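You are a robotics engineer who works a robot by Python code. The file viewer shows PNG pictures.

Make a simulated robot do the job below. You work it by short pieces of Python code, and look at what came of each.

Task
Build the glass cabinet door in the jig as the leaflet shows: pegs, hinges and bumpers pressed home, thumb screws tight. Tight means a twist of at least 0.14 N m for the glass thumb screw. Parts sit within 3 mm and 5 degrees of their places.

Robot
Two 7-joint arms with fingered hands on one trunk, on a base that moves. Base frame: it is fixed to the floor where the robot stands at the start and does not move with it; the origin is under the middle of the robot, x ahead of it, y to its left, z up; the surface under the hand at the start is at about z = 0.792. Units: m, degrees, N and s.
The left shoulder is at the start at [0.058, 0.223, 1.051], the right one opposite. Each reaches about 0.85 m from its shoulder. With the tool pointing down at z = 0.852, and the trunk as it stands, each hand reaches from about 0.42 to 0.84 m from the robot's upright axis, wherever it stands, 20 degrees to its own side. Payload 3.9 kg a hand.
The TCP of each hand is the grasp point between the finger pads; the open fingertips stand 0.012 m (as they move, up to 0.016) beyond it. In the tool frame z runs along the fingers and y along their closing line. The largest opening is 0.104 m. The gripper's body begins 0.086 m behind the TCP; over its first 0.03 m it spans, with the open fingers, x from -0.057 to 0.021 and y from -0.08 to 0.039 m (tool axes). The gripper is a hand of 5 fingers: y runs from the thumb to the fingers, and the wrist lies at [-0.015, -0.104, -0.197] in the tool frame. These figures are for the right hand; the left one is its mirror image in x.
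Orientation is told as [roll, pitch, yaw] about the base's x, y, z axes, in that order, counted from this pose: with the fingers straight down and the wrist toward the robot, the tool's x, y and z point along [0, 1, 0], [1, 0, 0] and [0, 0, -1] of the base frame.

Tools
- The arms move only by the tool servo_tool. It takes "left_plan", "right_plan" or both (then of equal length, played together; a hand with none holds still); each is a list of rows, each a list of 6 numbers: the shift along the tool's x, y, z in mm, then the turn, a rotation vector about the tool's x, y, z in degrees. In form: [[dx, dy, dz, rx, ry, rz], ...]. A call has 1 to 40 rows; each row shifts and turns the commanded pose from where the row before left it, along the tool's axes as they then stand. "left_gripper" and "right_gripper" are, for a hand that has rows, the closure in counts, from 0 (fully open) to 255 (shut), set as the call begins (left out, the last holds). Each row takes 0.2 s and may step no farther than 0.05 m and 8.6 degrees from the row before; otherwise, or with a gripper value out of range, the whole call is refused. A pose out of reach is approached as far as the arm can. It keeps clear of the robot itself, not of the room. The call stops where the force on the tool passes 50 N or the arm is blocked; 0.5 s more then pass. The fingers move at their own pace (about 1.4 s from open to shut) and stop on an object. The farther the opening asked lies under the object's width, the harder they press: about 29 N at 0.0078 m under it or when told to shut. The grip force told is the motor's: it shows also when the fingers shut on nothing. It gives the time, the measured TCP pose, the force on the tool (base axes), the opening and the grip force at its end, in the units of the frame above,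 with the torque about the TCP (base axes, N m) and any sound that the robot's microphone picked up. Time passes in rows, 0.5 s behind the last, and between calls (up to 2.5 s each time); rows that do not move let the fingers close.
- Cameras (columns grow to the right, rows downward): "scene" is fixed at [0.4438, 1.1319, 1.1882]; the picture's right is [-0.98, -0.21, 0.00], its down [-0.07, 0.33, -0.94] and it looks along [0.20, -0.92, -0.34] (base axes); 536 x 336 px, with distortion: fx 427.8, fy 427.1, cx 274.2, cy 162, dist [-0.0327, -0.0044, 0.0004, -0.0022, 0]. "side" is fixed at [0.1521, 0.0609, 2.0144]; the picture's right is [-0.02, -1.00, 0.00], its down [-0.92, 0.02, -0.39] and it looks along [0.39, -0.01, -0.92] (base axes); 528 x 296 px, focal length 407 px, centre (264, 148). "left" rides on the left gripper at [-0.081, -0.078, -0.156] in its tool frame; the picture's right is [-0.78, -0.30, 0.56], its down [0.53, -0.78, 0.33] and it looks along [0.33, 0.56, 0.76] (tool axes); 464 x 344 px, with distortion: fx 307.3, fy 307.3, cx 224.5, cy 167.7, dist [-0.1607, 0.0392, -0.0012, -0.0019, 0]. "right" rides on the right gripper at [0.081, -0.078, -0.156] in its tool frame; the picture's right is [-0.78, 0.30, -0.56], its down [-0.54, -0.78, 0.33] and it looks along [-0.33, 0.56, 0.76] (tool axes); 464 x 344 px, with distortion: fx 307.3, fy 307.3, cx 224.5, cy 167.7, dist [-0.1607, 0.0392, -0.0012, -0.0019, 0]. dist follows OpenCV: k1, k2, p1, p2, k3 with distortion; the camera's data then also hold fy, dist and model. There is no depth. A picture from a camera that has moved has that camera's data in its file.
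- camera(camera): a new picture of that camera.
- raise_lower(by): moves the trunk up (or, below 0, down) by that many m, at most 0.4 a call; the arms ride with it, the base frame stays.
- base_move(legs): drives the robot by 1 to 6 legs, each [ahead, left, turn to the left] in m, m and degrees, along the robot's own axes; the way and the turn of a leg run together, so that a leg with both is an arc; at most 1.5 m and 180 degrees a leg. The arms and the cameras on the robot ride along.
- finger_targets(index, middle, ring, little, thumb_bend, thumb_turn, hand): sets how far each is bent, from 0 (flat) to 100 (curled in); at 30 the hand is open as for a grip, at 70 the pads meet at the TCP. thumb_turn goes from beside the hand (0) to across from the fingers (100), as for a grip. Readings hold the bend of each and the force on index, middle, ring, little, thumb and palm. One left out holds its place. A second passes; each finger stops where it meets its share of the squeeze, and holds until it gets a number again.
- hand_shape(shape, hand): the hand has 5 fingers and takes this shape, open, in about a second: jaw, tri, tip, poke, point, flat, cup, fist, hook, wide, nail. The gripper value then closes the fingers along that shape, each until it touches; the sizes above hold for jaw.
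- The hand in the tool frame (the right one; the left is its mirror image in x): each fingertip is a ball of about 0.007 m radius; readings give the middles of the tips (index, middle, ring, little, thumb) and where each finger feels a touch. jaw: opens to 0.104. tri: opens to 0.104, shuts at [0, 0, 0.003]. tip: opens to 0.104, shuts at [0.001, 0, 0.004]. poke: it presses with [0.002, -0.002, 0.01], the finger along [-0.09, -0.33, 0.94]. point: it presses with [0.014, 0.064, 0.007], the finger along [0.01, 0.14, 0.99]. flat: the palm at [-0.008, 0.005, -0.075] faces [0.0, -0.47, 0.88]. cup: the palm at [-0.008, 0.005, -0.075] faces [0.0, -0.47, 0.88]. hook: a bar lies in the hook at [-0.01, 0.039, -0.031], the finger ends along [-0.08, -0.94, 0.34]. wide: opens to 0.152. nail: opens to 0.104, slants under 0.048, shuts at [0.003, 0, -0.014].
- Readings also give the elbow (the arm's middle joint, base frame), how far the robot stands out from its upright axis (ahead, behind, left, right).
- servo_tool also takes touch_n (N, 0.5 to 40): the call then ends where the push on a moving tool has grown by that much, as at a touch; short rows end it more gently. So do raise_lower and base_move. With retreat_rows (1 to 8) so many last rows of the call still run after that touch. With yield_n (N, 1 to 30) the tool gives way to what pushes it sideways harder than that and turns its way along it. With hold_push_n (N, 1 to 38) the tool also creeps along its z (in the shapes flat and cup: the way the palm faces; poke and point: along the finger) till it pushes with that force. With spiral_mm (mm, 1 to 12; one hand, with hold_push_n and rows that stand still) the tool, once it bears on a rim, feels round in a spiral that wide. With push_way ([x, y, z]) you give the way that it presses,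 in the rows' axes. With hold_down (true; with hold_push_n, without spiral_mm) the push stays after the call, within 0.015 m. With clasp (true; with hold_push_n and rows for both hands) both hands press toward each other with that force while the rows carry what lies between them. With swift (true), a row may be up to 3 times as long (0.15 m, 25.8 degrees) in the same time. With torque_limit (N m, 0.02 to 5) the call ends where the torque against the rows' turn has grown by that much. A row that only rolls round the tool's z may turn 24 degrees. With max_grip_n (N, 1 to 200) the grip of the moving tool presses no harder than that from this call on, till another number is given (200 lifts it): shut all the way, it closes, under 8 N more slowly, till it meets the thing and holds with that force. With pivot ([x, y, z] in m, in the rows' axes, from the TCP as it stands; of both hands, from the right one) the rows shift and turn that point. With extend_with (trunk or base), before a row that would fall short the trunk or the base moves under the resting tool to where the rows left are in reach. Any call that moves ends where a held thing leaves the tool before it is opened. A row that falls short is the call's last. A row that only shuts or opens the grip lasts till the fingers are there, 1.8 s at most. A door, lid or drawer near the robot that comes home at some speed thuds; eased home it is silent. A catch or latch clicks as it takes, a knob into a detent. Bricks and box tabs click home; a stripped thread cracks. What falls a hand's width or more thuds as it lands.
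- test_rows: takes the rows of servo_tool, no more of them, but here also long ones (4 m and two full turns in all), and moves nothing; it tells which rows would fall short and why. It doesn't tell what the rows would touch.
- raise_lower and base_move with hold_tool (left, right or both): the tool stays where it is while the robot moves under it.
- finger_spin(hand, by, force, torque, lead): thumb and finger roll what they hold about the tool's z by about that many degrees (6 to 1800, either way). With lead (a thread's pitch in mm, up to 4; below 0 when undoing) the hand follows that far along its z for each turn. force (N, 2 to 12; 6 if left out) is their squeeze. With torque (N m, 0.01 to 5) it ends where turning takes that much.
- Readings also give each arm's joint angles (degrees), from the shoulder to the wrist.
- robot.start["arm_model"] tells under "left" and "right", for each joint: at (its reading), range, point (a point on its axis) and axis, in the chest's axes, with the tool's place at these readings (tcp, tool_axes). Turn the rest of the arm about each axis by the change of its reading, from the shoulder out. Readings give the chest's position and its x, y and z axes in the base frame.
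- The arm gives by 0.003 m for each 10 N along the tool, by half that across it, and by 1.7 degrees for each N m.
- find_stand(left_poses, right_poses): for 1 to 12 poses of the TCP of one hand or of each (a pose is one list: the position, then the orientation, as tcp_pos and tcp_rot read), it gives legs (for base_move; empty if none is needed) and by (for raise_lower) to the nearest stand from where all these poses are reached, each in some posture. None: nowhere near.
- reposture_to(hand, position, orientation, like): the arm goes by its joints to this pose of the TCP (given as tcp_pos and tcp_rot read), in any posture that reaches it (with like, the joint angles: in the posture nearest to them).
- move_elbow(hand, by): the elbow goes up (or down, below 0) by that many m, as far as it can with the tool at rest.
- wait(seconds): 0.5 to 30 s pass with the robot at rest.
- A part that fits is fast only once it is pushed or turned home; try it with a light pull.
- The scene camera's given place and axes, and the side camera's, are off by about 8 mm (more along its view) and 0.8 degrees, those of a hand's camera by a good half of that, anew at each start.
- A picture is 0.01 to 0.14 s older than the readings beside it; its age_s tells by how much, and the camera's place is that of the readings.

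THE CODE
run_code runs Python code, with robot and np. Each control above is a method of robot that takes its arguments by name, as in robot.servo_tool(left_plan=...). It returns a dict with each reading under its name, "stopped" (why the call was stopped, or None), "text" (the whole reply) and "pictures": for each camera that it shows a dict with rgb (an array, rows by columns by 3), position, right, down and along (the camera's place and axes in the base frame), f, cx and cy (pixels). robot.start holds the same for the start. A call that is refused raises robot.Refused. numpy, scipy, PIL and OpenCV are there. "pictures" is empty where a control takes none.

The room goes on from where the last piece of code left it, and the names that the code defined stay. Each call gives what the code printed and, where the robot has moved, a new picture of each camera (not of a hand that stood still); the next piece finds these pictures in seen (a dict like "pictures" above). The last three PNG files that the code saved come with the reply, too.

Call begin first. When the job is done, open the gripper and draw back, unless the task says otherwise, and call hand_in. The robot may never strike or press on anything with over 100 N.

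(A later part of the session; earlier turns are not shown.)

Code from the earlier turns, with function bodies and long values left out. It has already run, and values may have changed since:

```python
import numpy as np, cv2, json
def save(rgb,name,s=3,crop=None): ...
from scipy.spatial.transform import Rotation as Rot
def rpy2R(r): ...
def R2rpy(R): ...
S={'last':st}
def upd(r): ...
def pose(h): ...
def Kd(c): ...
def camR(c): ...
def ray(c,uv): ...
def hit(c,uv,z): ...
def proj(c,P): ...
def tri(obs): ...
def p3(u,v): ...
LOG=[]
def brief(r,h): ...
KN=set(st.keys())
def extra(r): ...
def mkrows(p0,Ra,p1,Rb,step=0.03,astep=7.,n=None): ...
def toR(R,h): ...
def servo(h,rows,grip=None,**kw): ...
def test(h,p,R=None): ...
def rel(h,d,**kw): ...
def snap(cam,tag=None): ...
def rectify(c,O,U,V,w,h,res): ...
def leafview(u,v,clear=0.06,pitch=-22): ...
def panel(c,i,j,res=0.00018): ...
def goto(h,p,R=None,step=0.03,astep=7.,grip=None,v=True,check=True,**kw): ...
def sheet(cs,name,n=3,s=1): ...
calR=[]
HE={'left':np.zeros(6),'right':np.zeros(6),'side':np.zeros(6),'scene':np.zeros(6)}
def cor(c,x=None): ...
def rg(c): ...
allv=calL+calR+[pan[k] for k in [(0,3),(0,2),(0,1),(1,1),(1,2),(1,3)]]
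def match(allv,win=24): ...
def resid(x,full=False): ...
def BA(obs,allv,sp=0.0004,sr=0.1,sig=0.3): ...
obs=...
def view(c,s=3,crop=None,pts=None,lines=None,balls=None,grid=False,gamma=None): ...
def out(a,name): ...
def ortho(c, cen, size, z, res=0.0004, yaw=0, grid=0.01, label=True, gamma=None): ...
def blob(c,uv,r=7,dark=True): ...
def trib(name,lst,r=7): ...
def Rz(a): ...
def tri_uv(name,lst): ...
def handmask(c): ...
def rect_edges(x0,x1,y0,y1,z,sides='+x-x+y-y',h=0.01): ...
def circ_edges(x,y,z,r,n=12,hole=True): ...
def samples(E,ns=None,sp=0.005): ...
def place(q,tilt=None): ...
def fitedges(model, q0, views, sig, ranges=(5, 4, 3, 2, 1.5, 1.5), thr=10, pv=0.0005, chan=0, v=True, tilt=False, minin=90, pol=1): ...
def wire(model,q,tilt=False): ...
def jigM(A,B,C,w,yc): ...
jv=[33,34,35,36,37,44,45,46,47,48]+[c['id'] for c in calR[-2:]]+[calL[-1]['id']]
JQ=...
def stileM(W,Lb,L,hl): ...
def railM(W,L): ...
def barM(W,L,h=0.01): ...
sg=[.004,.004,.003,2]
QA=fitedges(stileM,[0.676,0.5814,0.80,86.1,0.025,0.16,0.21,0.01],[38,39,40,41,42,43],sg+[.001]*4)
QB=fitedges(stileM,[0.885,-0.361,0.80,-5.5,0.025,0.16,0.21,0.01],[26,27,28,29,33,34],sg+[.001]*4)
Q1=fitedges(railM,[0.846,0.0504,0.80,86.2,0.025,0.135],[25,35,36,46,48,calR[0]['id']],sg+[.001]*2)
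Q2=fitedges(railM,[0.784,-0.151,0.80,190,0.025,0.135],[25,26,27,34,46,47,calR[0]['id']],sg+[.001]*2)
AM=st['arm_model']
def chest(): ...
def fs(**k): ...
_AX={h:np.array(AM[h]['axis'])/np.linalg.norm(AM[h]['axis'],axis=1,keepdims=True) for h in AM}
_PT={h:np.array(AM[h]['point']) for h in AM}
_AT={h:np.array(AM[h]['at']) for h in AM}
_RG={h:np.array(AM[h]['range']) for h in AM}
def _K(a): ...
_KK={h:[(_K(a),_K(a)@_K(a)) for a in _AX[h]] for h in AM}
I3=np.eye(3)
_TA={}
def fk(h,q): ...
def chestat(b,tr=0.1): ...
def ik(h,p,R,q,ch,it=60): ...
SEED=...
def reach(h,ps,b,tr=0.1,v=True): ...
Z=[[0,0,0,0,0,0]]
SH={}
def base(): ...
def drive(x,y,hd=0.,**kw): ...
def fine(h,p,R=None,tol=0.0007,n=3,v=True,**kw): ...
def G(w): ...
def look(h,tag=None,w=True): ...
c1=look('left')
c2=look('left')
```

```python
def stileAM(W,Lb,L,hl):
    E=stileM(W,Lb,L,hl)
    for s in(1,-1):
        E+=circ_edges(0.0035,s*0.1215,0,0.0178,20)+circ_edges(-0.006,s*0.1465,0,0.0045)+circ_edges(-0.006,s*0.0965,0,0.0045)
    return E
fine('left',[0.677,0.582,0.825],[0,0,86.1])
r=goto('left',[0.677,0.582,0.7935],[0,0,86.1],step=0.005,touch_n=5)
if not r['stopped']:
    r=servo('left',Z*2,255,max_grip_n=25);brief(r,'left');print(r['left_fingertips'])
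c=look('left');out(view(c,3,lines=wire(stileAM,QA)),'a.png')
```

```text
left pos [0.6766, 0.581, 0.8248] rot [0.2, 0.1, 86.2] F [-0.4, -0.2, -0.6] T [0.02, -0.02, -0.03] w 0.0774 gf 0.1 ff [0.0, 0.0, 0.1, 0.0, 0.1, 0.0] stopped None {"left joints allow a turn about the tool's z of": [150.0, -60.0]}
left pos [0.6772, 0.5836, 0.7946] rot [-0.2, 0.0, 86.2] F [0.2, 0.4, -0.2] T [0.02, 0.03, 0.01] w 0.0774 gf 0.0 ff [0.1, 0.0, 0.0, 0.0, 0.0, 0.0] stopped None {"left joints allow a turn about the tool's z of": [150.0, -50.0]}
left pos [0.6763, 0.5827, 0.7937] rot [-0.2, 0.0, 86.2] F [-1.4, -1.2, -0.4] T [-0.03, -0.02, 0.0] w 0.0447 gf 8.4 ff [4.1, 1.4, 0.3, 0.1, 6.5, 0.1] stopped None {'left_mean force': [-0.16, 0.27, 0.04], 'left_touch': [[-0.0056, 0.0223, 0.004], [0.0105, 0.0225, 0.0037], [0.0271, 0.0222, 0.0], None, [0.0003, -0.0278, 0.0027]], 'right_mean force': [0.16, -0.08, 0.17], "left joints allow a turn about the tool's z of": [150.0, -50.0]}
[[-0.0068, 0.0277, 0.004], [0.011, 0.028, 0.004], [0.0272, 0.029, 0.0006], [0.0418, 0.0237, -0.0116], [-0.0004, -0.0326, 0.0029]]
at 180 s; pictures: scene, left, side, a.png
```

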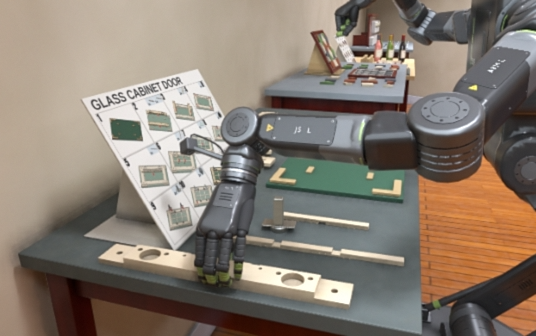

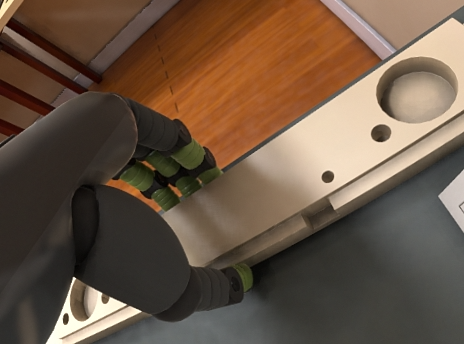

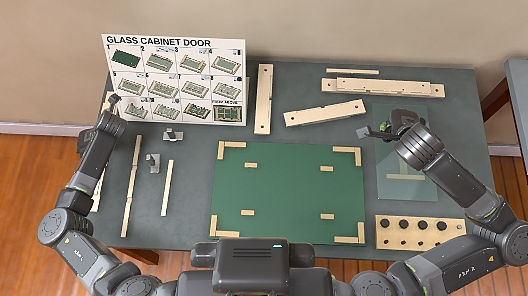

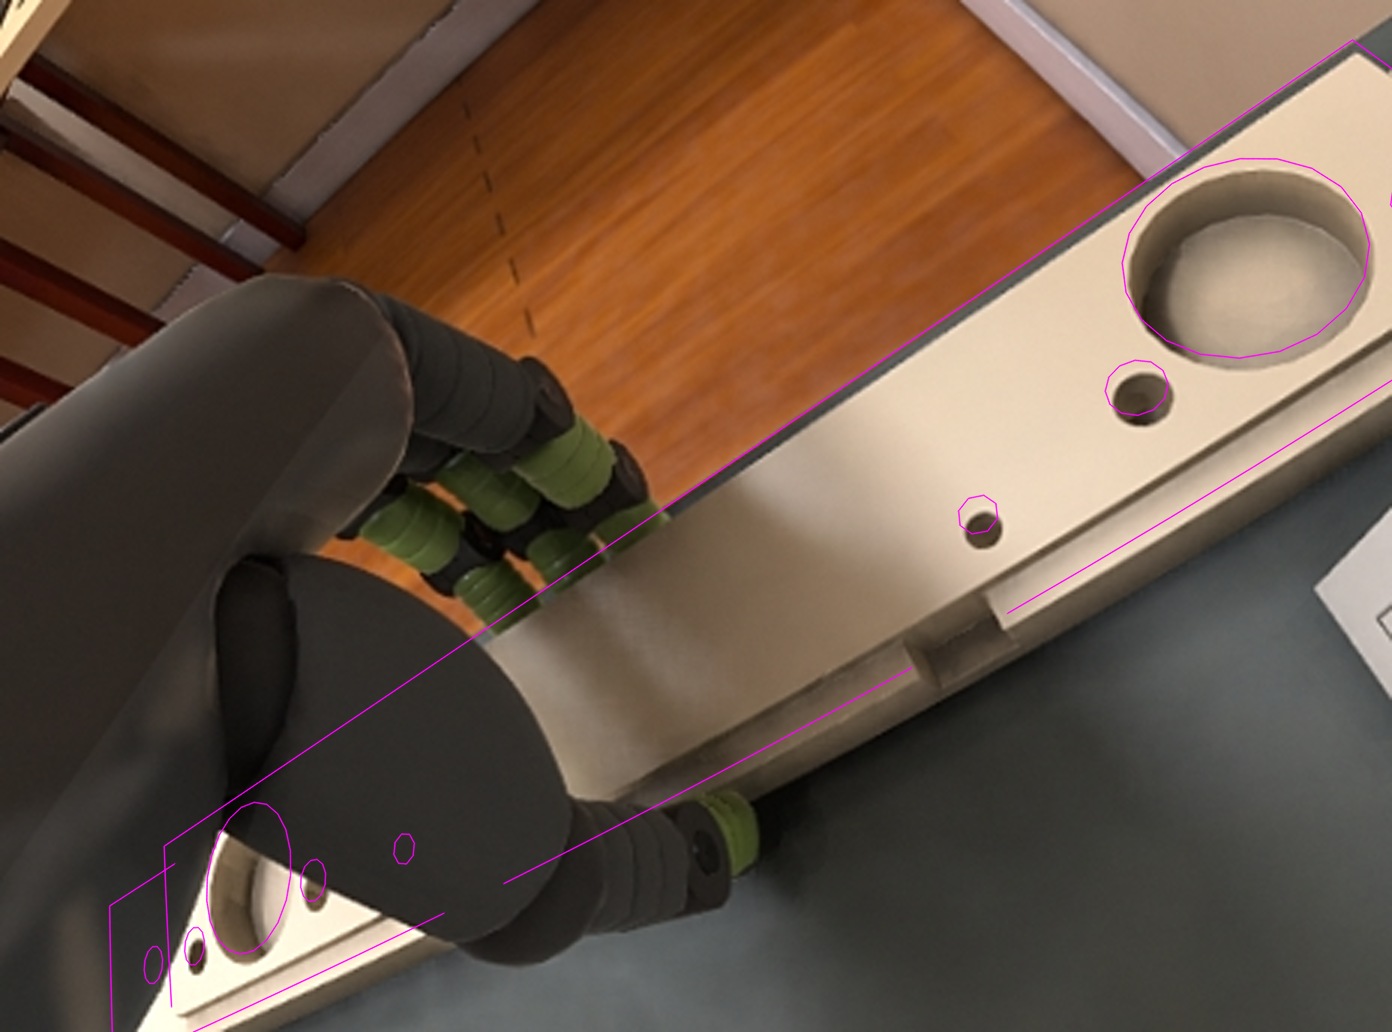

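```python
r=servo('left',Z*4);brief(r,'left')
r=rel('left',[0,0.002,0.015],step=0.005)
r=rel('left',[0,0.003,0.035],step=0.01)
c=look('left');brief(S['last'],'left')
def inhand(h,model,q,views,v=True,sig=(.003,.003,.003,1.5,2,2),**kw):
    qq=fitedges(model,q,views,list(sig)+[0]*(len(q)-6),tilt=True,pv=1e-6,v=v,**kw)
    c=LOG[views[0]];o,R=place(qq,qq[4:6]);return qq,(c['tR'].T@(o-c['tp']),c['tR'].T@R)
q0=np.r_[c['tp']+[0.001,-0.003,0.006],86.1,0,0,0.025,0.159,0.21,0.01]
qq,HA=inhand('left',stileAM,q0,[c['id']],ranges=(8,6,4,3,2,1.5));print(HA)
out(view(c,3,lines=wire(stileAM,qq,True)),'a.png')
```

```text
left pos [0.6763, 0.5831, 0.7937] rot [-0.1, 0.0, 86.1] F [1.2, -0.4, 0.2] T [-0.01, 0.05, -0.09] w 0.0406 gf 23.7 ff [12.7, 5.2, 3.0, 0.0, 21.3, 0.0] stopped None {'left_mean force': [-0.1, -0.65, 0.02], 'left_touch': [[-0.0056, 0.023, 0.0033], [0.0116, 0.024, 0.0035], [0.0277, 0.022, -0.0004], None, [0.0004, -0.0272, 0.0034]], 'right_mean force': [0.03, 0.07, -0.12], "left joints allow a turn about the tool's z of": [150.0, -50.0]}
left pos [0.6781, 0.5839, 0.8081] rot [0.0, 0.0, 86.1] F [0.4, -0.2, -2.1] T [0.03, 0.02, 0.01] w 0.0389 gf 24.7 ff [13.7, 6.0, 2.5, 0.0, 22.2, 0.0] stopped None {'left_touch': [[-0.0056, 0.0239, 0.0036], [0.011, 0.0228, 0.0037], [0.0279, 0.0218, 0.0001], None, [-0.0011, -0.027, 0.0029]], "left joints allow a turn about the tool's z of": [150.0, -50.0]}
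left pos [0.6777, 0.5848, 0.844] rot [0.0, 0.0, 86.1] F [-0.3, 0.3, -1.9] T [0.01, 0.01, 0.01] w 0.0382 gf 25.0 ff [13.9, 7.2, 3.1, 0.1, 24.2, 0.0] stopped None {'left_touch': [[-0.0066, 0.0231, 0.0038], [0.011, 0.0234, 0.0039], [0.0277, 0.023, -0.0002], None, [-0.0002, -0.0272, 0.0024]], "left joints allow a turn about the tool's z of": [150.0, -60.0]}
left pos [0.6777, 0.585, 0.8438] rot [0.0, 0.0, 86.1] F [-0.3, -0.3, -2.4] T [0.01, -0.03, -0.01] w 0.0382 gf 24.6 ff [14.0, 7.2, 3.1, 0.1, 24.3, 0.0] stopped None {'left_mean force': [0.06, -0.15, -2.04], 'left_touch': [[-0.006, 0.0228, 0.0039], [0.0106, 0.0235, 0.005], [0.0277, 0.0223, -0.0003], None, [-0.0001, -0.0272, 0.0028]], 'right_mean force': [-0.31, -0.05, -0.1]}
fit [ 0.6787  0.5852  0.8476 87.2507  0.4274  1.0744  0.025   0.159   0.21    0.01  ] n [127] med 0.18 offs [0.]
(array([-0.0009,  0.0002, -0.0038]), array([[ 0.0201,  0.9998, -0.0071],
       [ 0.9996, -0.0199,  0.0189],
       [ 0.0188, -0.0075, -0.9998]]))
at 184 s; pictures: scene, left, side, a.png
```

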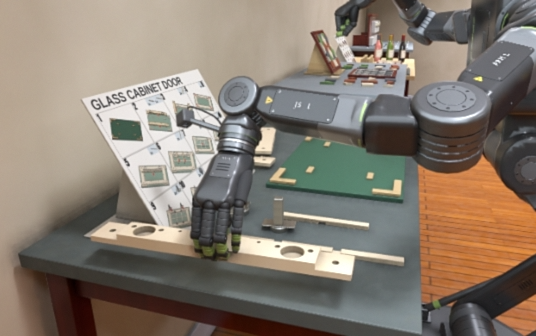

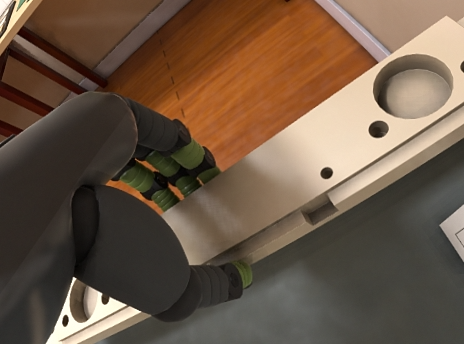

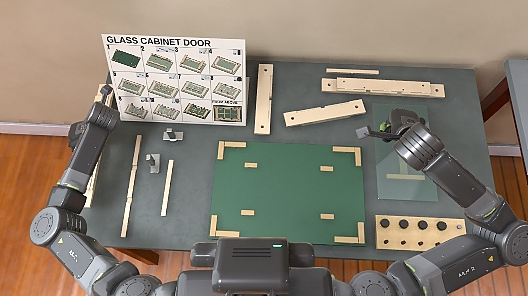

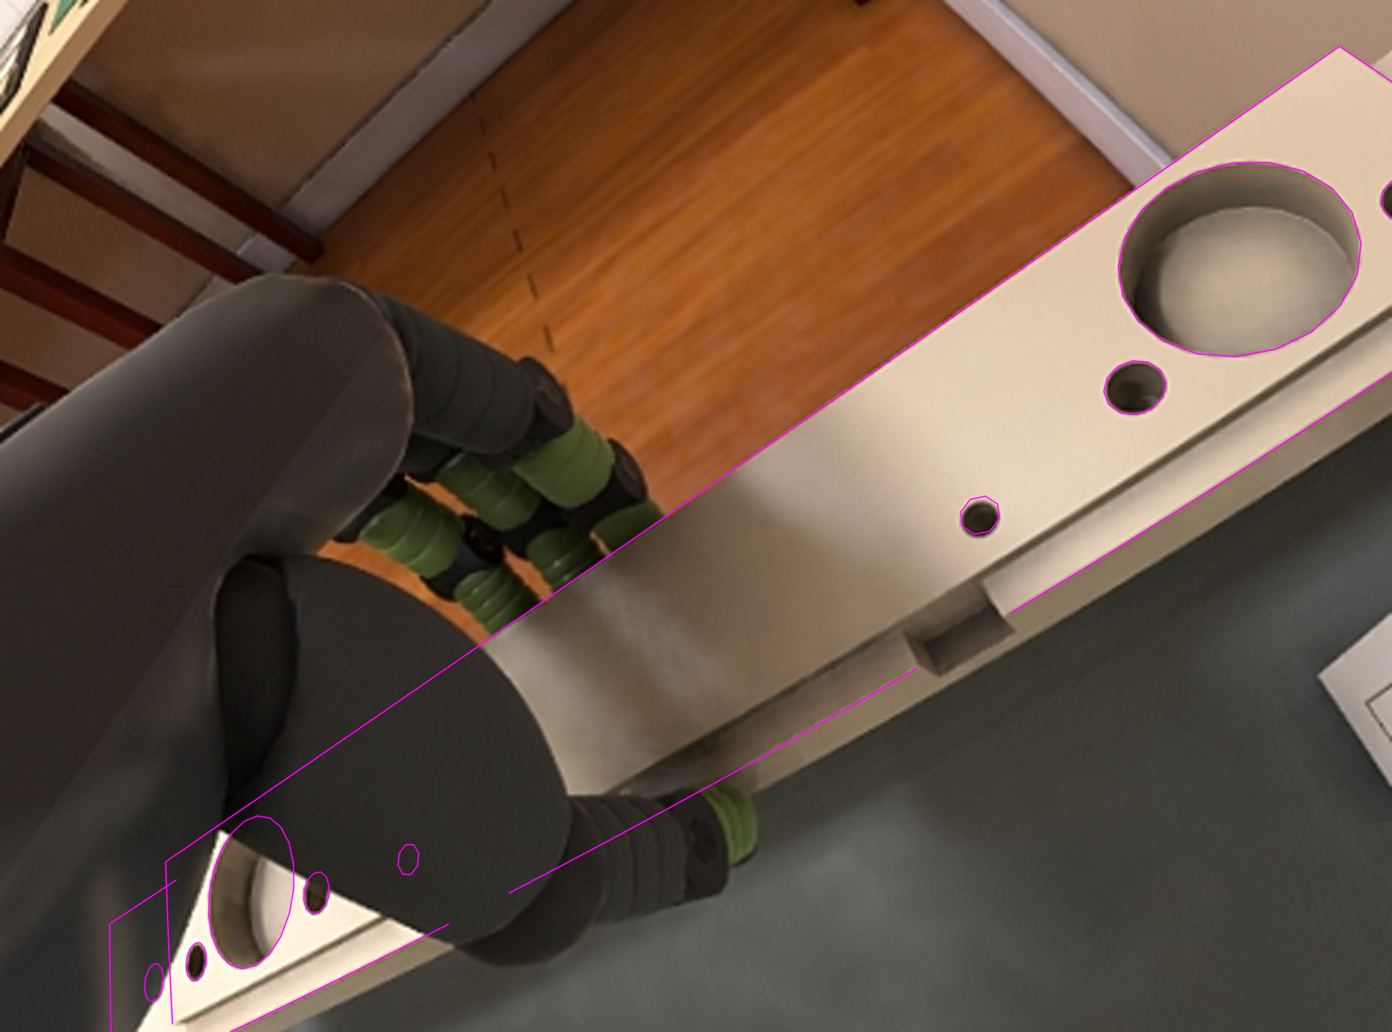

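```python
JC=np.array([JQ[0],JQ[1],0.]);JY=JQ[3]
def J(x,y,z): return JC+Rz(JY)@np.array([x,y,z])
def toolfor(H,o,R): 
    Rt=R@H[1].T;return np.array(o)-Rt@H[0],Rt
goto('right',[0.55,-0.42,1.05],[0,0,-15],v=False)
for p,R in(([0.65,0.59,0.88],[0,0,86]),([0.57,0.56,0.93],[0,0,84]),([0.56,0.30,0.93],[0,0,45]),([0.60,0.02,0.91],[0,0,-4])):
    r=goto('left',p,R,step=0.025,astep=4)
    if r is None or r['stopped']: break
else:
    p,R=toolfor(HA,J(0.110,0,0.812+0.03),Rz(JY));fine('left',p,R)
    c=look('left')
    o,Rp=c['tp']+c['tR']@HA[0],c['tR']@HA[1]
    qq,HA=inhand('left',stileAM,np.r_[o,JY,0,0,0.025,0.159,0.21,0.01],[c['id']]);print(HA)
    out(view(c,3,lines=wire(stileAM,qq,True)+wire(jigM,JQ)),'a.png')
```

```text
left pos [0.6498, 0.5911, 0.8806] rot [0.0, 0.0, 86.1] F [-1.3, 0.1, -2.1] T [-0.03, 0.03, -0.05] w 0.0381 gf 25.2 ff [13.6, 7.1, 3.6, 0.0, 24.2, 0.1] stopped None {'left_touch': [[-0.0057, 0.0234, 0.0041], [0.0109, 0.0232, 0.0039], [0.0266, 0.0232, 0.0], None, [0.0005, -0.0272, 0.0032]], "left joints allow a turn about the tool's z of": [170.0, -80.0]}
left pos [0.5715, 0.561, 0.9303] rot [0.2, 0.0, 83.7] F [-1.0, -0.3, -2.6] T [-0.01, -0.04, -0.03] w 0.0381 gf 25.2 ff [14.1, 6.9, 3.0, 0.0, 23.9, 0.0] stopped None {'left_touch': [[-0.0055, 0.0226, 0.0047], [0.01, 0.0229, 0.0041], [0.0274, 0.0229, -0.0003], None, [0.0, -0.0277, 0.0031]], "left joints allow a turn about the tool's z of": [260.0, -70.0]}
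left pos [0.5573, 0.2981, 0.9287] rot [-0.2, 0.0, 45.0] F [-0.2, 0.6, -2.1] T [-0.04, -0.01, 0.02] w 0.0381 gf 24.6 ff [13.7, 6.6, 3.2, 0.1, 23.5, 0.1] stopped None {'left_touch': [[-0.0065, 0.023, 0.0044], [0.0097, 0.0224, 0.0032], [0.0273, 0.0226, 0.0004], None, [-0.0003, -0.0272, 0.003]], "left joints allow a turn about the tool's z of": [280.0, -50.0]}
left pos [0.6043, 0.0221, 0.9065] rot [0.1, 0.0, -4.0] F [0.0, -0.4, -2.0] T [0.01, -0.01, -0.02] w 0.0381 gf 24.5 ff [14.4, 7.1, 3.1, 0.1, 24.5, 0.1] stopped None {'left_touch': [[-0.006, 0.0228, 0.0039], [0.0102, 0.0234, 0.0038], [0.0276, 0.0232, 0.0001], None, [0.0008, -0.0277, 0.0027]], "left joints allow a turn about the tool's z of": [220.0, -110.0]}
  !! off by 5.9 mm 0.1 deg {'left_touch': [[-0.006, 0.0228, 0.0039], [0.0102, 0.0234, 0.0038], [0.0276, 0.0232, 0.0001], None, [0.0008, -0.0277, 0.0027]], "left joints allow a turn about the tool's z of": [220.0, -110.0]}
left pos [0.6278, -0.0233, 0.837] rot [-0.2, -1.2, -5.5] F [-0.5, 0.4, -2.1] T [-0.03, 0.03, 0.0] w 0.0381 gf 25.1 ff [14.3, 7.1, 3.1, 0.0, 24.5, 0.1] stopped None {'left_touch': [[-0.006, 0.0229, 0.0041], [0.01, 0.0228, 0.0048], [0.0277, 0.0229, -0.0003], None, [0.0002, -0.0265, 0.003]], "left joints allow a turn about the tool's z of": [60.0, -80.0]}
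fit [ 0.6258 -0.0258  0.8412 -4.4788  0.724  -0.0844  0.025   0.159   0.21    0.01  ] n [137] med 0.17 offs [0.]
(array([-0.0027, -0.0019, -0.0042]), array([[ 0.0179,  0.9997, -0.0161],
       [ 0.9997, -0.0176,  0.0197],
       [ 0.0194, -0.0165, -0.9997]]))
at 200 s; pictures: scene, right, left, side, a.png
```

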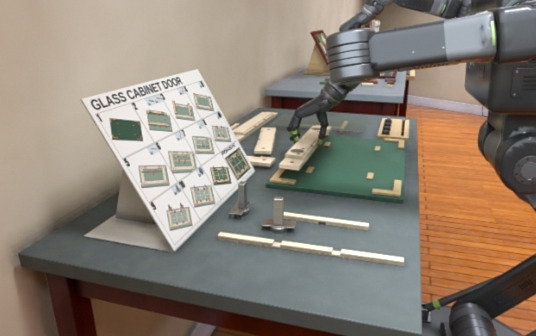

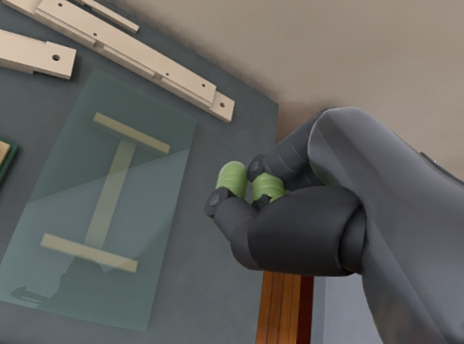

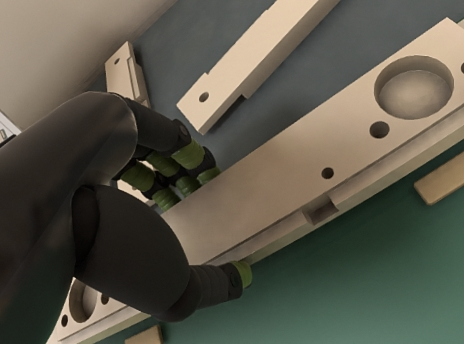

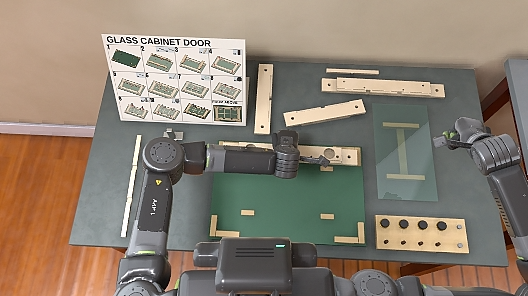

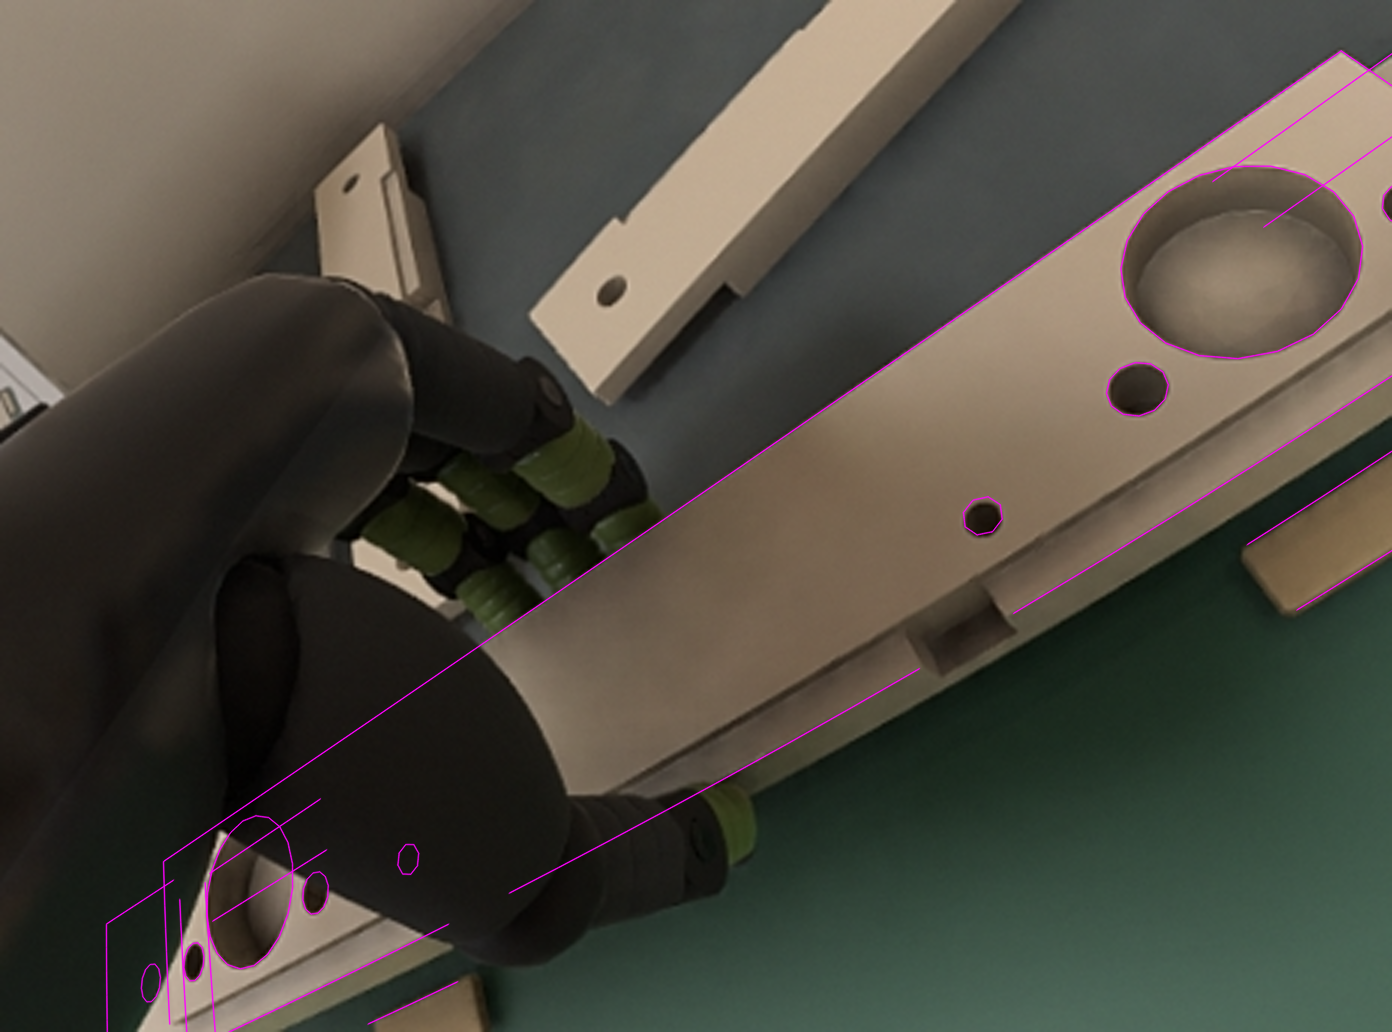

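```python
CT={}
for h in('left','right'):
    cs=[c for c in LOG if c['cam']==h]
    d=np.array([c['tR'].T@(c['position']-c['tp']) for c in cs]);Rm=Rot.from_matrix([c['tR'].T@camR(c) for c in cs])
    m=Rm.mean();print(h,d.mean(0),d.std(0)*1000,np.degrees((m.inv()*Rm).as_rotvec()).std(0));CT[h]=(d.mean(0),m.as_matrix())
    print((d[-5:]*1000).round(1))
r=robot.camera(camera='left');print([k for k in r.keys()]);print(r['pictures']['left']['position'],LOG[-1]['position'])
for i in range(4):
    r=upd(robot.wait(seconds=0.5));c=snap('left');print(r['left_tcp_pos'],r['left_tcp_rot'],c['position'],c['along'],c['tR'].T@(c['position']-c['tp']))
```

```text
left [-0.0815 -0.0776 -0.1551] [0.7675 0.8254 0.6783] [0.0869 0.0753 0.0776]
[[ -81.1  -77.2 -155. ]
 [ -80.7  -78.8 -155.6]
 [ -80.9  -77.7 -155.4]
 [ -80.6  -75.5 -154.7]
 [ -82.3  -78.  -154.9]]
right [ 0.0811 -0.0774 -0.155 ] [0.7528 0.9801 1.0095] [0.0871 0.0685 0.0691]
[[  80.3  -76.6 -156.1]
 [  81.7  -77.9 -155.1]
 [  80.2  -76.5 -154.8]
 [  82.1  -75.4 -154.6]
 [  80.6  -77.9 -153. ]]
['stopped', 'text', 'taken', 'pictures']
[ 0.5393 -0.0969  0.9906] [ 0.5393 -0.0969  0.9906]
[0.628, -0.0233, 0.8371] [-0.2, -1.2, -5.5] [ 0.5393 -0.097   0.9906] [ 0.6022  0.2741 -0.7497] [-0.0824 -0.078  -0.1549]
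[0.6279, -0.0233, 0.8371] [-0.2, -1.2, -5.5] [ 0.5393 -0.097   0.9906] [ 0.6022  0.274  -0.7498] [-0.0824 -0.0779 -0.1549]
[0.6279, -0.0234, 0.8371] [-0.2, -1.2, -5.5] [ 0.5393 -0.097   0.9906] [ 0.6022  0.274  -0.7498] [-0.0823 -0.0779 -0.1549]
[0.6279, -0.0234, 0.8371] [-0.2, -1.2, -5.5] [ 0.5393 -0.097   0.9906] [ 0.6022  0.274  -0.7498] [-0.0823 -0.0779 -0.1549]
at 202 s; pictures: scene, side
```

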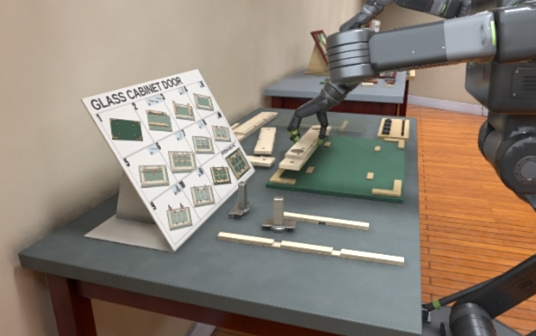

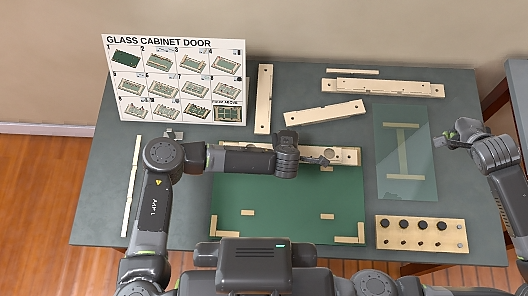

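```python
def fuse(c):
    h=c['cam']
    if h not in CT or c.get('fused'): return c
    d,M=CT[h];Rc=camR(c)@M.T;R=Rot.from_matrix([Rc,c['tR']]).mean().as_matrix()
    c['tp_read']=c['tp'];c['tR_read']=c['tR']
    p=(c['tp']+(c['position']-R@d))/2
    c['tp']=p;c['tR']=R;c['position']=p+R@d;c['right'],c['down'],c['along']=(R@M).T;c['fused']=True;return c
for c in LOG: fuse(c)
_snap=snap
def snap(cam,tag=None): return fuse(_snap(cam,tag))
x,e,sd=BA(obs,allv,sp=0.0004,sr=0.05)
print(x[:3]*1000,np.degrees(x[3:6]),x[6:9]*1000,np.degrees(x[9:12]),sd*1000)
pv=x[15:15+6*len(allv)].reshape(-1,6);print(pv[:,:3].std(0)*1000,np.degrees(pv[:,3:].std(0)))
HE['left']=x[:6].copy();HE['right']=x[6:12].copy()
JQ=fitedges(jigM,JQ,jv,[.005,.005,.005,2,.003,.003,.003,.002,0],ranges=(3,2,1.5,1.5))
JC=np.array([JQ[0],JQ[1],0.]);JY=JQ[3]
QB=fitedges(stileM,QB,[26,27,28,29,33,34],sg+[0]*4,ranges=(3,2,1.5))
Q1=fitedges(railM,Q1,[25,35,36,46,48,calR[0]['id']],sg+[0]*2,ranges=(3,2,1.5))
Q2=fitedges(railM,Q2,[25,26,27,34,46,47,calR[0]['id']],sg+[0]*2,ranges=(3,2,1.5))
def partq(c,H):
    o,Rp=c['tp']+c['tR']@H[0],c['tR']@H[1];e=Rot.from_matrix(Rp).as_euler('xyz',degrees=True);return np.r_[o,e[2],e[0],e[1]]
c=LOG[-1]
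qq,HA=inhand('left',stileAM,np.r_[partq(c,HA),0.025,0.159,0.21,0.01],[c['id']]);print(HA)
def toJ(p): return Rz(-JY)@(np.array(p)-JC)
print(toJ(qq[:3]),qq[3]-JY)
```

```text
[ 4.453   4.2284 14.3306] [ 0.02    0.4243 -0.2646] [-2.5962  0.4366  7.8999] [ 0.0441 -0.5504 -0.3377] [0.3715 0.3731 0.335  0.7212 0.6969 0.7666 0.4251 0.4276 0.3829 0.798  0.8359 0.8096 0.8188 0.7365 0.3557]
[0.4509 0.2602 0.3587] [0.0332 0.0249 0.0299]
fit [ 0.5182 -0.0177  0.7985 -4.021   0.2111  0.1366  0.0833  0.0166  0.12  ] n [75, 40, 98, 66, 75, 92, 40, 19, 91, 39, 22, 28, 22] med 0.13 offs [0.5 0.2 0.5 0.4 0.5 0.5 0.5 0.3 0.4 0.4 0.4 0.5 0.2]
fit [ 0.882  -0.3612  0.7995 -4.679   0.025   0.1593  0.21    0.0102] n [144, 119, 111, 125, 140, 133] med 0.07 offs [0.8 0.9 0.1 0.4 0.8 0.1]
fit [ 0.8459  0.05    0.7995 85.9159  0.0251  0.1347] n [77, 130, 88, 95, 88, 79] med 0.08 offs [0.3 0.5 0.7 0.3 0.1 0.2]
fit [  0.7846  -0.1513   0.7987 190.0952   0.0251   0.1352] n [114, 82, 32, 118, 76, 101, 107] med 0.07 offs [0.3 0.6 0.9 0.1 0.2 0.2 0.4]
fit [ 0.6252 -0.0255  0.8418 -4.4578  0.6696 -0.0552  0.025   0.159   0.21    0.01  ] n [145] med 0.16 offs [0.]
(array([-0.002 , -0.0023, -0.0048]), array([[ 0.0191,  0.9997, -0.015 ],
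       [ 0.9996, -0.0188,  0.0208],
       [ 0.0205, -0.0154, -0.9997]]))
[ 0.1073 -0.0003  0.8418] -0.4368211039068264
at 202 s; pictures: none, as the robot has not moved
```

```python
def fpose(h):
    c=look(h);return c['tp'],c['tR'],c
def shift(h,dp,dR=np.eye(3),about=None,step=0.01,astep=4,grip=None,**kw):
    # relative move in base axes; dR turns about the point 'about'
    p,R=pose(h);a=p if about is None else np.array(about)
    p1=a+dR@(p-a)+np.array(dp,float)
    return servo(h,mkrows(p,R,p1,dR@R,step,astep),grip,**kw)
def align(h,H,o,Rp,n=3,tol=0.0006,atol=0.15):
    for i in range(n+1):
        p,R,c=fpose(h);oc,Rc=p+R@H[0],R@H[1]
        dp=np.array(o)-oc;dR=Rp@Rc.T;da=np.degrees(Rot.from_matrix(dR).as_rotvec())
        print('  err mm',(dp*1000).round(1),'deg',da.round(2))
        if (np.linalg.norm(dp[:2])<tol and abs(dp[2])<0.0015 and np.abs(da).max()<atol) or i==n: return c
        r=shift(h,dp,dR,about=pose(h)[0]+(oc-p))
        if r['stopped']: print('STOPPED',r['stopped']);return c
c=align('left',HA,J(0.110,0,0.826),Rz(JY))
jq=fitedges(jigM,JQ,[c['id']],[.002,.002,0,0.5,0,0,0,0,0],pv=1e-6,ranges=(3,2,1.5))
qq,HA=inhand('left',stileAM,np.r_[partq(c,HA),0.025,0.159,0.21,0.01],[c['id']]);print(toJ(qq[:3]),qq[3]-JY)
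out(view(c,3,lines=wire(stileAM,qq,True)+wire(jigM,JQ)),'a.png')
```

```text
err mm [  2.7   0.  -15.8] deg [-0.66  0.1   0.44]
  err mm [ 0.3  0.1 -0.7] deg [ 0.14  0.13 -0.04]
fit [ 0.518  -0.0177  0.7985 -4.134   0.2111  0.1366  0.0833  0.0166  0.12  ] n [9] med 0.19 offs [0.]
fit [ 0.6277 -0.0255  0.8266 -3.9715 -0.1141 -0.1447  0.025   0.159   0.21    0.01  ] n [138] med 0.16 offs [0.]
[ 0.1098 -0.0001  0.8266] 0.049470437084081276
at 204 s; pictures: scene, left, side, a.png
```

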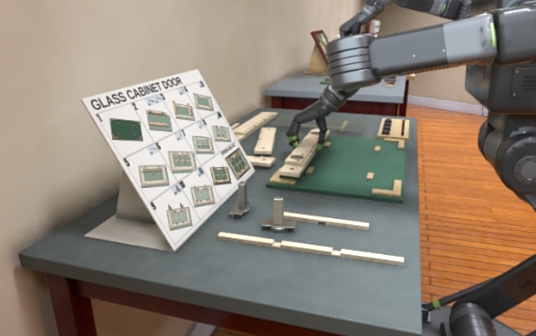

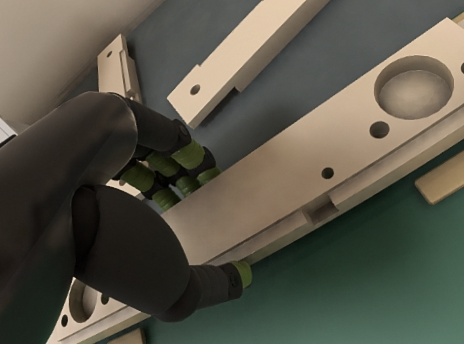

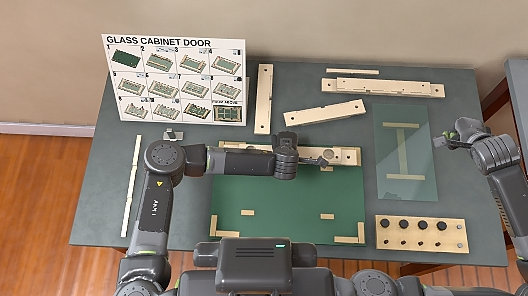

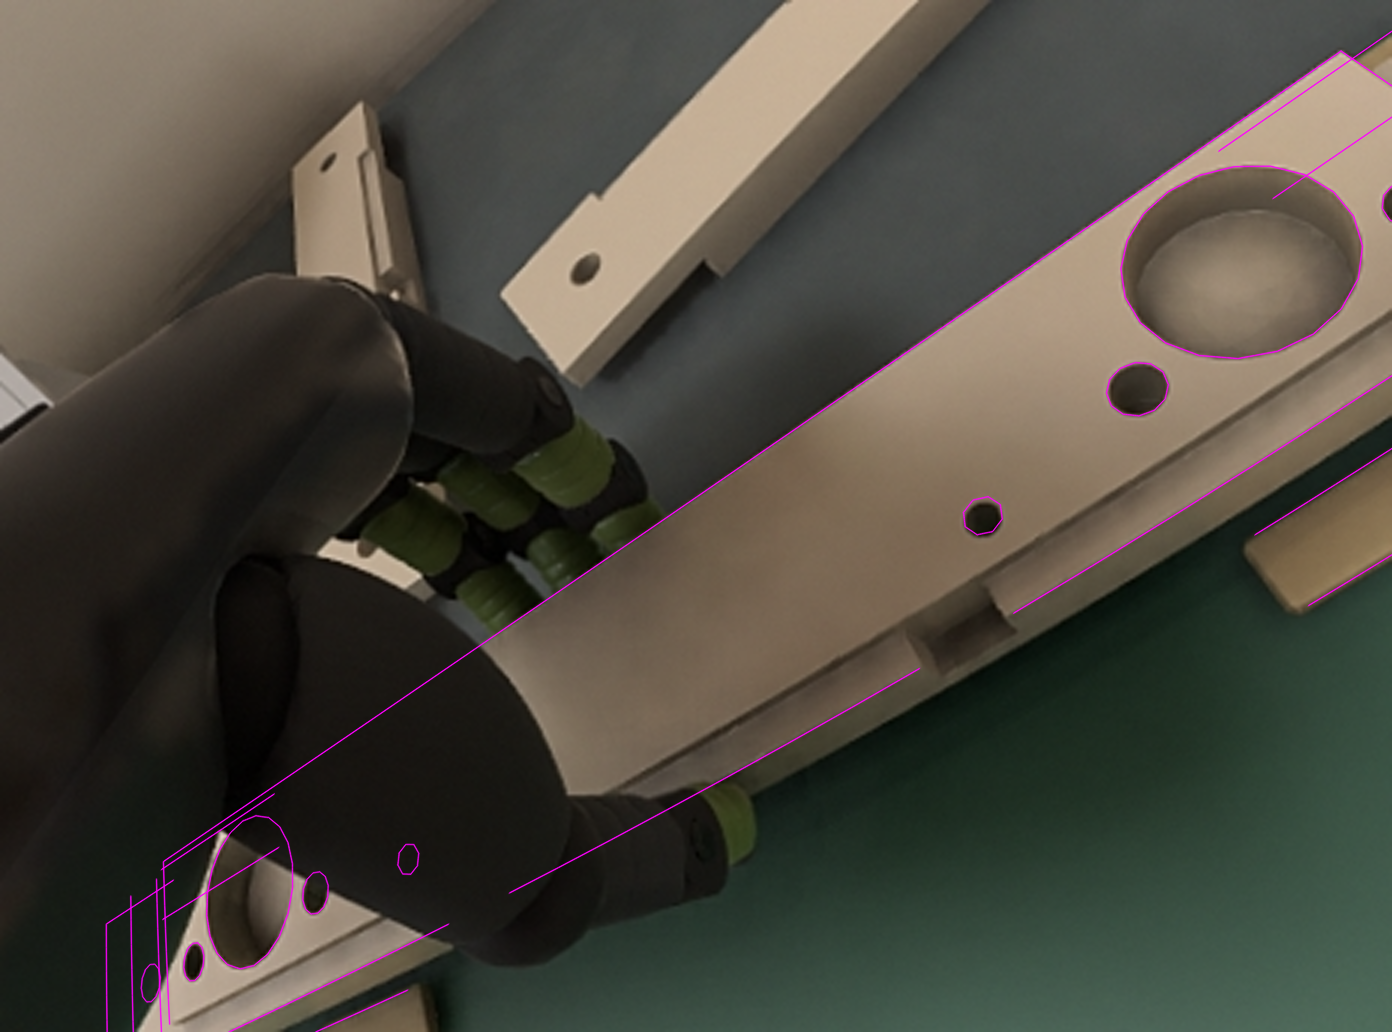

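```python
r=shift('left',[0,0,-0.018],step=0.002,touch_n=5);brief(r,'left')
c=look('left');brief(S['last'],'left')
qq,HA=inhand('left',stileAM,np.r_[partq(c,HA),0.025,0.159,0.21,0.01],[c['id']]);print(toJ(qq[:3]),qq[3]-JY)
```

```text
left pos [0.6313, -0.0233, 0.8063] rot [-0.9, -1.3, -5.1] F [0.0, 0.8, -0.4] T [0.0, 0.01, -0.02] w 0.0382 gf 25.1 ff [13.4, 7.5, 3.2, 0.3, 25.1, 0.1] stopped stopped in row 10 (left hand): the force on the tool changed by as much as was asked; the commanded pose now lies on the row's line, as far along as the tool got {'left_touch': [[-0.0068, 0.0228, 0.0048], [0.011, 0.0233, 0.0025], [0.0269, 0.0222, 0.0003], None, [-0.0004, -0.0269, 0.0025]], "left joints allow a turn about the tool's z of": [60.0, -70.0], 'stopped in row 10 (left hand)': "the force on the tool changed by as much as was asked; the commanded pose now lies on the row's line, as far along as the tool got"}
left pos [0.6313, -0.0233, 0.8063] rot [-0.9, -1.3, -5.0] F [-1.3, 0.0, -0.1] T [0.03, 0.05, -0.03] w 0.0382 gf 25.1 ff [13.4, 7.5, 3.2, 0.4, 25.2, 0.0] stopped None {'left_mean force': [-0.74, 0.29, -0.33], 'left_touch': [[-0.0076, 0.0227, 0.0041], [0.0112, 0.0222, 0.003], [0.0268, 0.0234, 0.0], [0.0429, 0.0218, -0.0054], [-0.0006, -0.0271, 0.0034]], 'right_mean force': [0.11, -0.34, -0.05]}
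fit [ 0.6285 -0.0253  0.8121 -4.0523  0.0626 -0.0276  0.025   0.159   0.21    0.01  ] n [140] med 0.16 offs [0.]
[0.1106 0.0003 0.8121] -0.03127799932266395
at 208 s; pictures: scene, left, side
```

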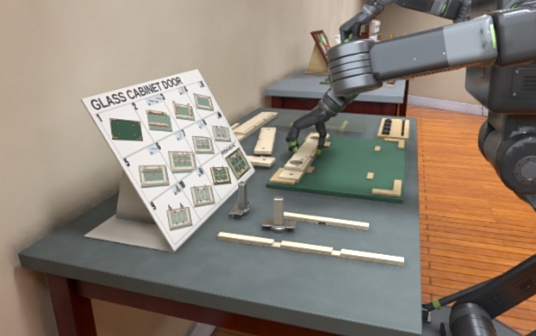

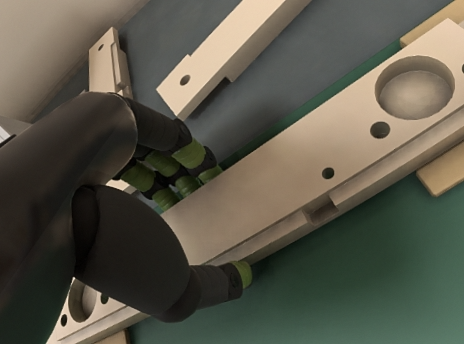

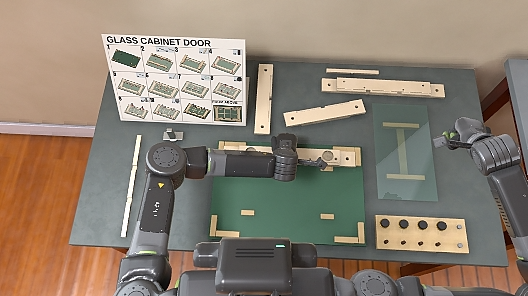

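```python
def extra(r): return {k:v for k,v in r.items() if k not in KN and 'mean force' not in k and not k.startswith('stopped in') and '_touch' not in k and 'joints allow' not in k}
r=servo('left',Z*2,G(0.072));brief(r,'left')
rel('left',[0,0,0.10],step=0.015,v=False)
c=look('left');q=fitedges(stileAM,np.r_[J(0.11,0,0.812),JY,0.025,0.159,0.21,0.01],[c['id']],[.002,.002,0,.5,0,0,0,0],pv=1e-6);print(toJ(q[:3]),q[3]-JY)
goto('left',[0.50,0.33,0.98],[0,0,0],v=False)
SEED+= [[80,20,-90,70,120,-40,-100],[90,20,-90,80,140,-70,-110],[90,30,-100,90,-20,60,20]]
for b in([0.0,-0.05,0],[0.1,-0.1,0],[0.18,-0.1,0]):
    print(b);reach('right',[[0.409,-0.01,0.81,0,0,176],[0.45,-0.1,0.9,0,0,176],[0.5,-0.2,0.9,0,0,130]],b)
```

```text
left pos [0.6317, -0.0232, 0.8063] rot [-0.9, -1.4, -5.0] F [0.2, -0.1, 0.1] T [-0.01, -0.01, -0.03] w 0.0719 gf 0.2 ff [0.0, 0.1, 0.1, 0.0, 0.1, 0.0] stopped None {}
fit [ 0.6282 -0.026   0.812  -4.0364  0.025   0.159   0.21    0.01  ] n [156] med 0.09 offs [0.]
[ 0.1103 -0.0005  0.812 ] -0.015350046703072273
NOT MOVED left [0.5  0.33 0.98] [0. 0. 0.] left hand would fall short: row 10 (row 10: joint 4 at its end (1 is at the shoulder); short by 0.039 m and 1.0 degrees; the last pose is in reach with the trunk moved by 0.05 m; with extend_with the robot looks for a place from which the rows are in reach)
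left fingertips at the last pose, as now bent (base frame): [[0.544, 0.324, 0.975], [0.544, 0.341, 0.975], [0.545, 0.357, 0.979], [0.544, 0.372, 0.992], [0.457, 0.33, 0.977]]
[0.0, -0.05, 0]
right [0.409, -0.01, 0.81, 0, 0, 176] margin 20 [  85.   -3. -108.   54.  126.  -90. -124.] [ 0.35 -0.23  1.11]
right [0.45, -0.1, 0.9, 0, 0, 176] margin 20 [ 100.    7. -118.   61.  -41.   95.   49.] [ 0.35 -0.29  1.19]
right [0.5, -0.2, 0.9, 0, 0, 130] margin 33 [  98.   28. -114.   63.  -39.   81.   74.] [ 0.32 -0.41  1.18]
[0.1, -0.1, 0]
right [0.409, -0.01, 0.81, 0, 0, 176] margin 21 [ 69.  -2. -87.  74. 102. -94. -99.] [ 0.42 -0.29  1.03]
right [0.45, -0.1, 0.9, 0, 0, 176] margin 32 [ 102.    9. -114.   85.  -42.   81.   66.] [ 0.45 -0.36  1.2 ]
right [0.5, -0.2, 0.9, 0, 0, 130] margin 38 [  92.   37. -100.   93.  126.  -72.  -83.] [ 0.4  -0.51  1.15]
[0.18, -0.1, 0]
right [0.409, -0.01, 0.81, 0, 0, 176] margin 23 [ 68.   0. -92.  91. 103. -86. -87.] [ 0.5  -0.3   1.02]
right [0.45, -0.1, 0.9, 0, 0, 176] margin 37 [  95.   14. -104.  103.  127.  -78.  -96.] [ 0.53 -0.39  1.17]
right [0.5, -0.2, 0.9, 0, 0, 130] margin 31 [  95.   44. -104.  113.  123.  -63.  -74.] [ 0.45 -0.54  1.16]
at 212 s; pictures: scene, left, side
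```

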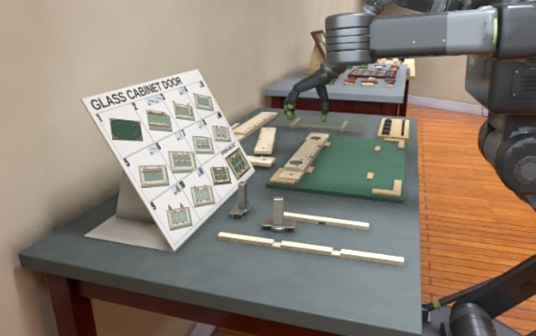

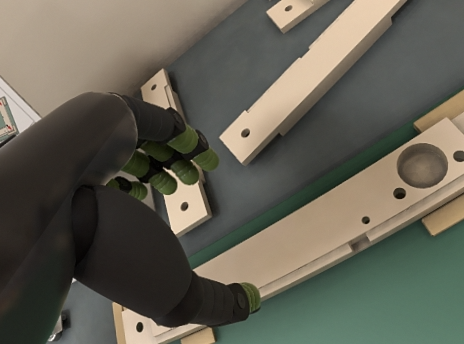

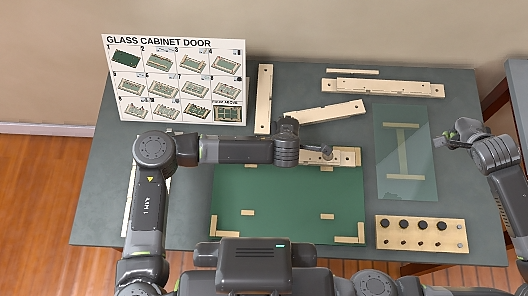

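```python
goto('left',[0.58,0.40,0.98],[0,0,10],v=False);goto('left',[0.52,0.58,1.02],[0,0,20],v=False)
upd(robot.hand_shape(shape='jaw',hand='right'))
drive(0.20,-0.15)
print(pose('right')[0])
goto('right',[0.84,-0.36,0.93],[0,0,-4.7],v=False);c1=look('right')
fine('right',[0.882,-0.3612,0.87],[0,0,-4.7],grip=G(0.070),tol=0.001);c2=look('right')
print(S['last']['right_joint angles'],S['last']['right_elbow'])
q=fitedges(stileM,QB,[c1['id'],c2['id']],[.003,.003,0,1,0,0,0,0])
sheet([view(c,2,lines=wire(stileM,QB)) for c in(c1,c2)],'a.png',2)
QC2=fitedges(barM,[0.945,-0.27,0.79,-4,0.0065,0.091],[26,27,28,34,c1['id']],[.006,.008,.001,3,.001,.002],ranges=(8,6,4,3,2,1.5))
out(np.vstack([ortho(LOG[i],(0.91,-0.3),(0.14,0.36),0.79,0.0003) for i in(27,c1['id'])]),'b.png')
```

```text
base [ 0.1946 -0.1425  0.3   ] None {}
[ 0.5933 -0.641   1.0512]
right pos [0.8816, -0.3598, 0.8701] rot [0.1, -0.3, -4.6] F [0.1, -0.6, -0.5] T [0.0, 0.0, -0.01] w 0.0706 gf 0.1 ff [0.0, 0.0, 0.0, 0.0, 0.0, 0.0] stopped None {}
[69.3, 26.7, -59.0, 62.5, 40.8, -65.5, 36.6] [0.5022, -0.4983, 1.0444]
fit [ 0.8817 -0.3615  0.7995 -4.7377  0.025   0.1593  0.21    0.0102] n [128, 110] med 0.1 offs [0.2 0.2]
fit [ 0.9501 -0.264   0.79   -4.0609  0.0069  0.0911] n [45, 70, 9, 72, 72] med 0.09 offs [0.6 0.7 0.1 0.1 0.1]
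at 231 s; pictures: scene, right, left, side, a.png, b.png
```

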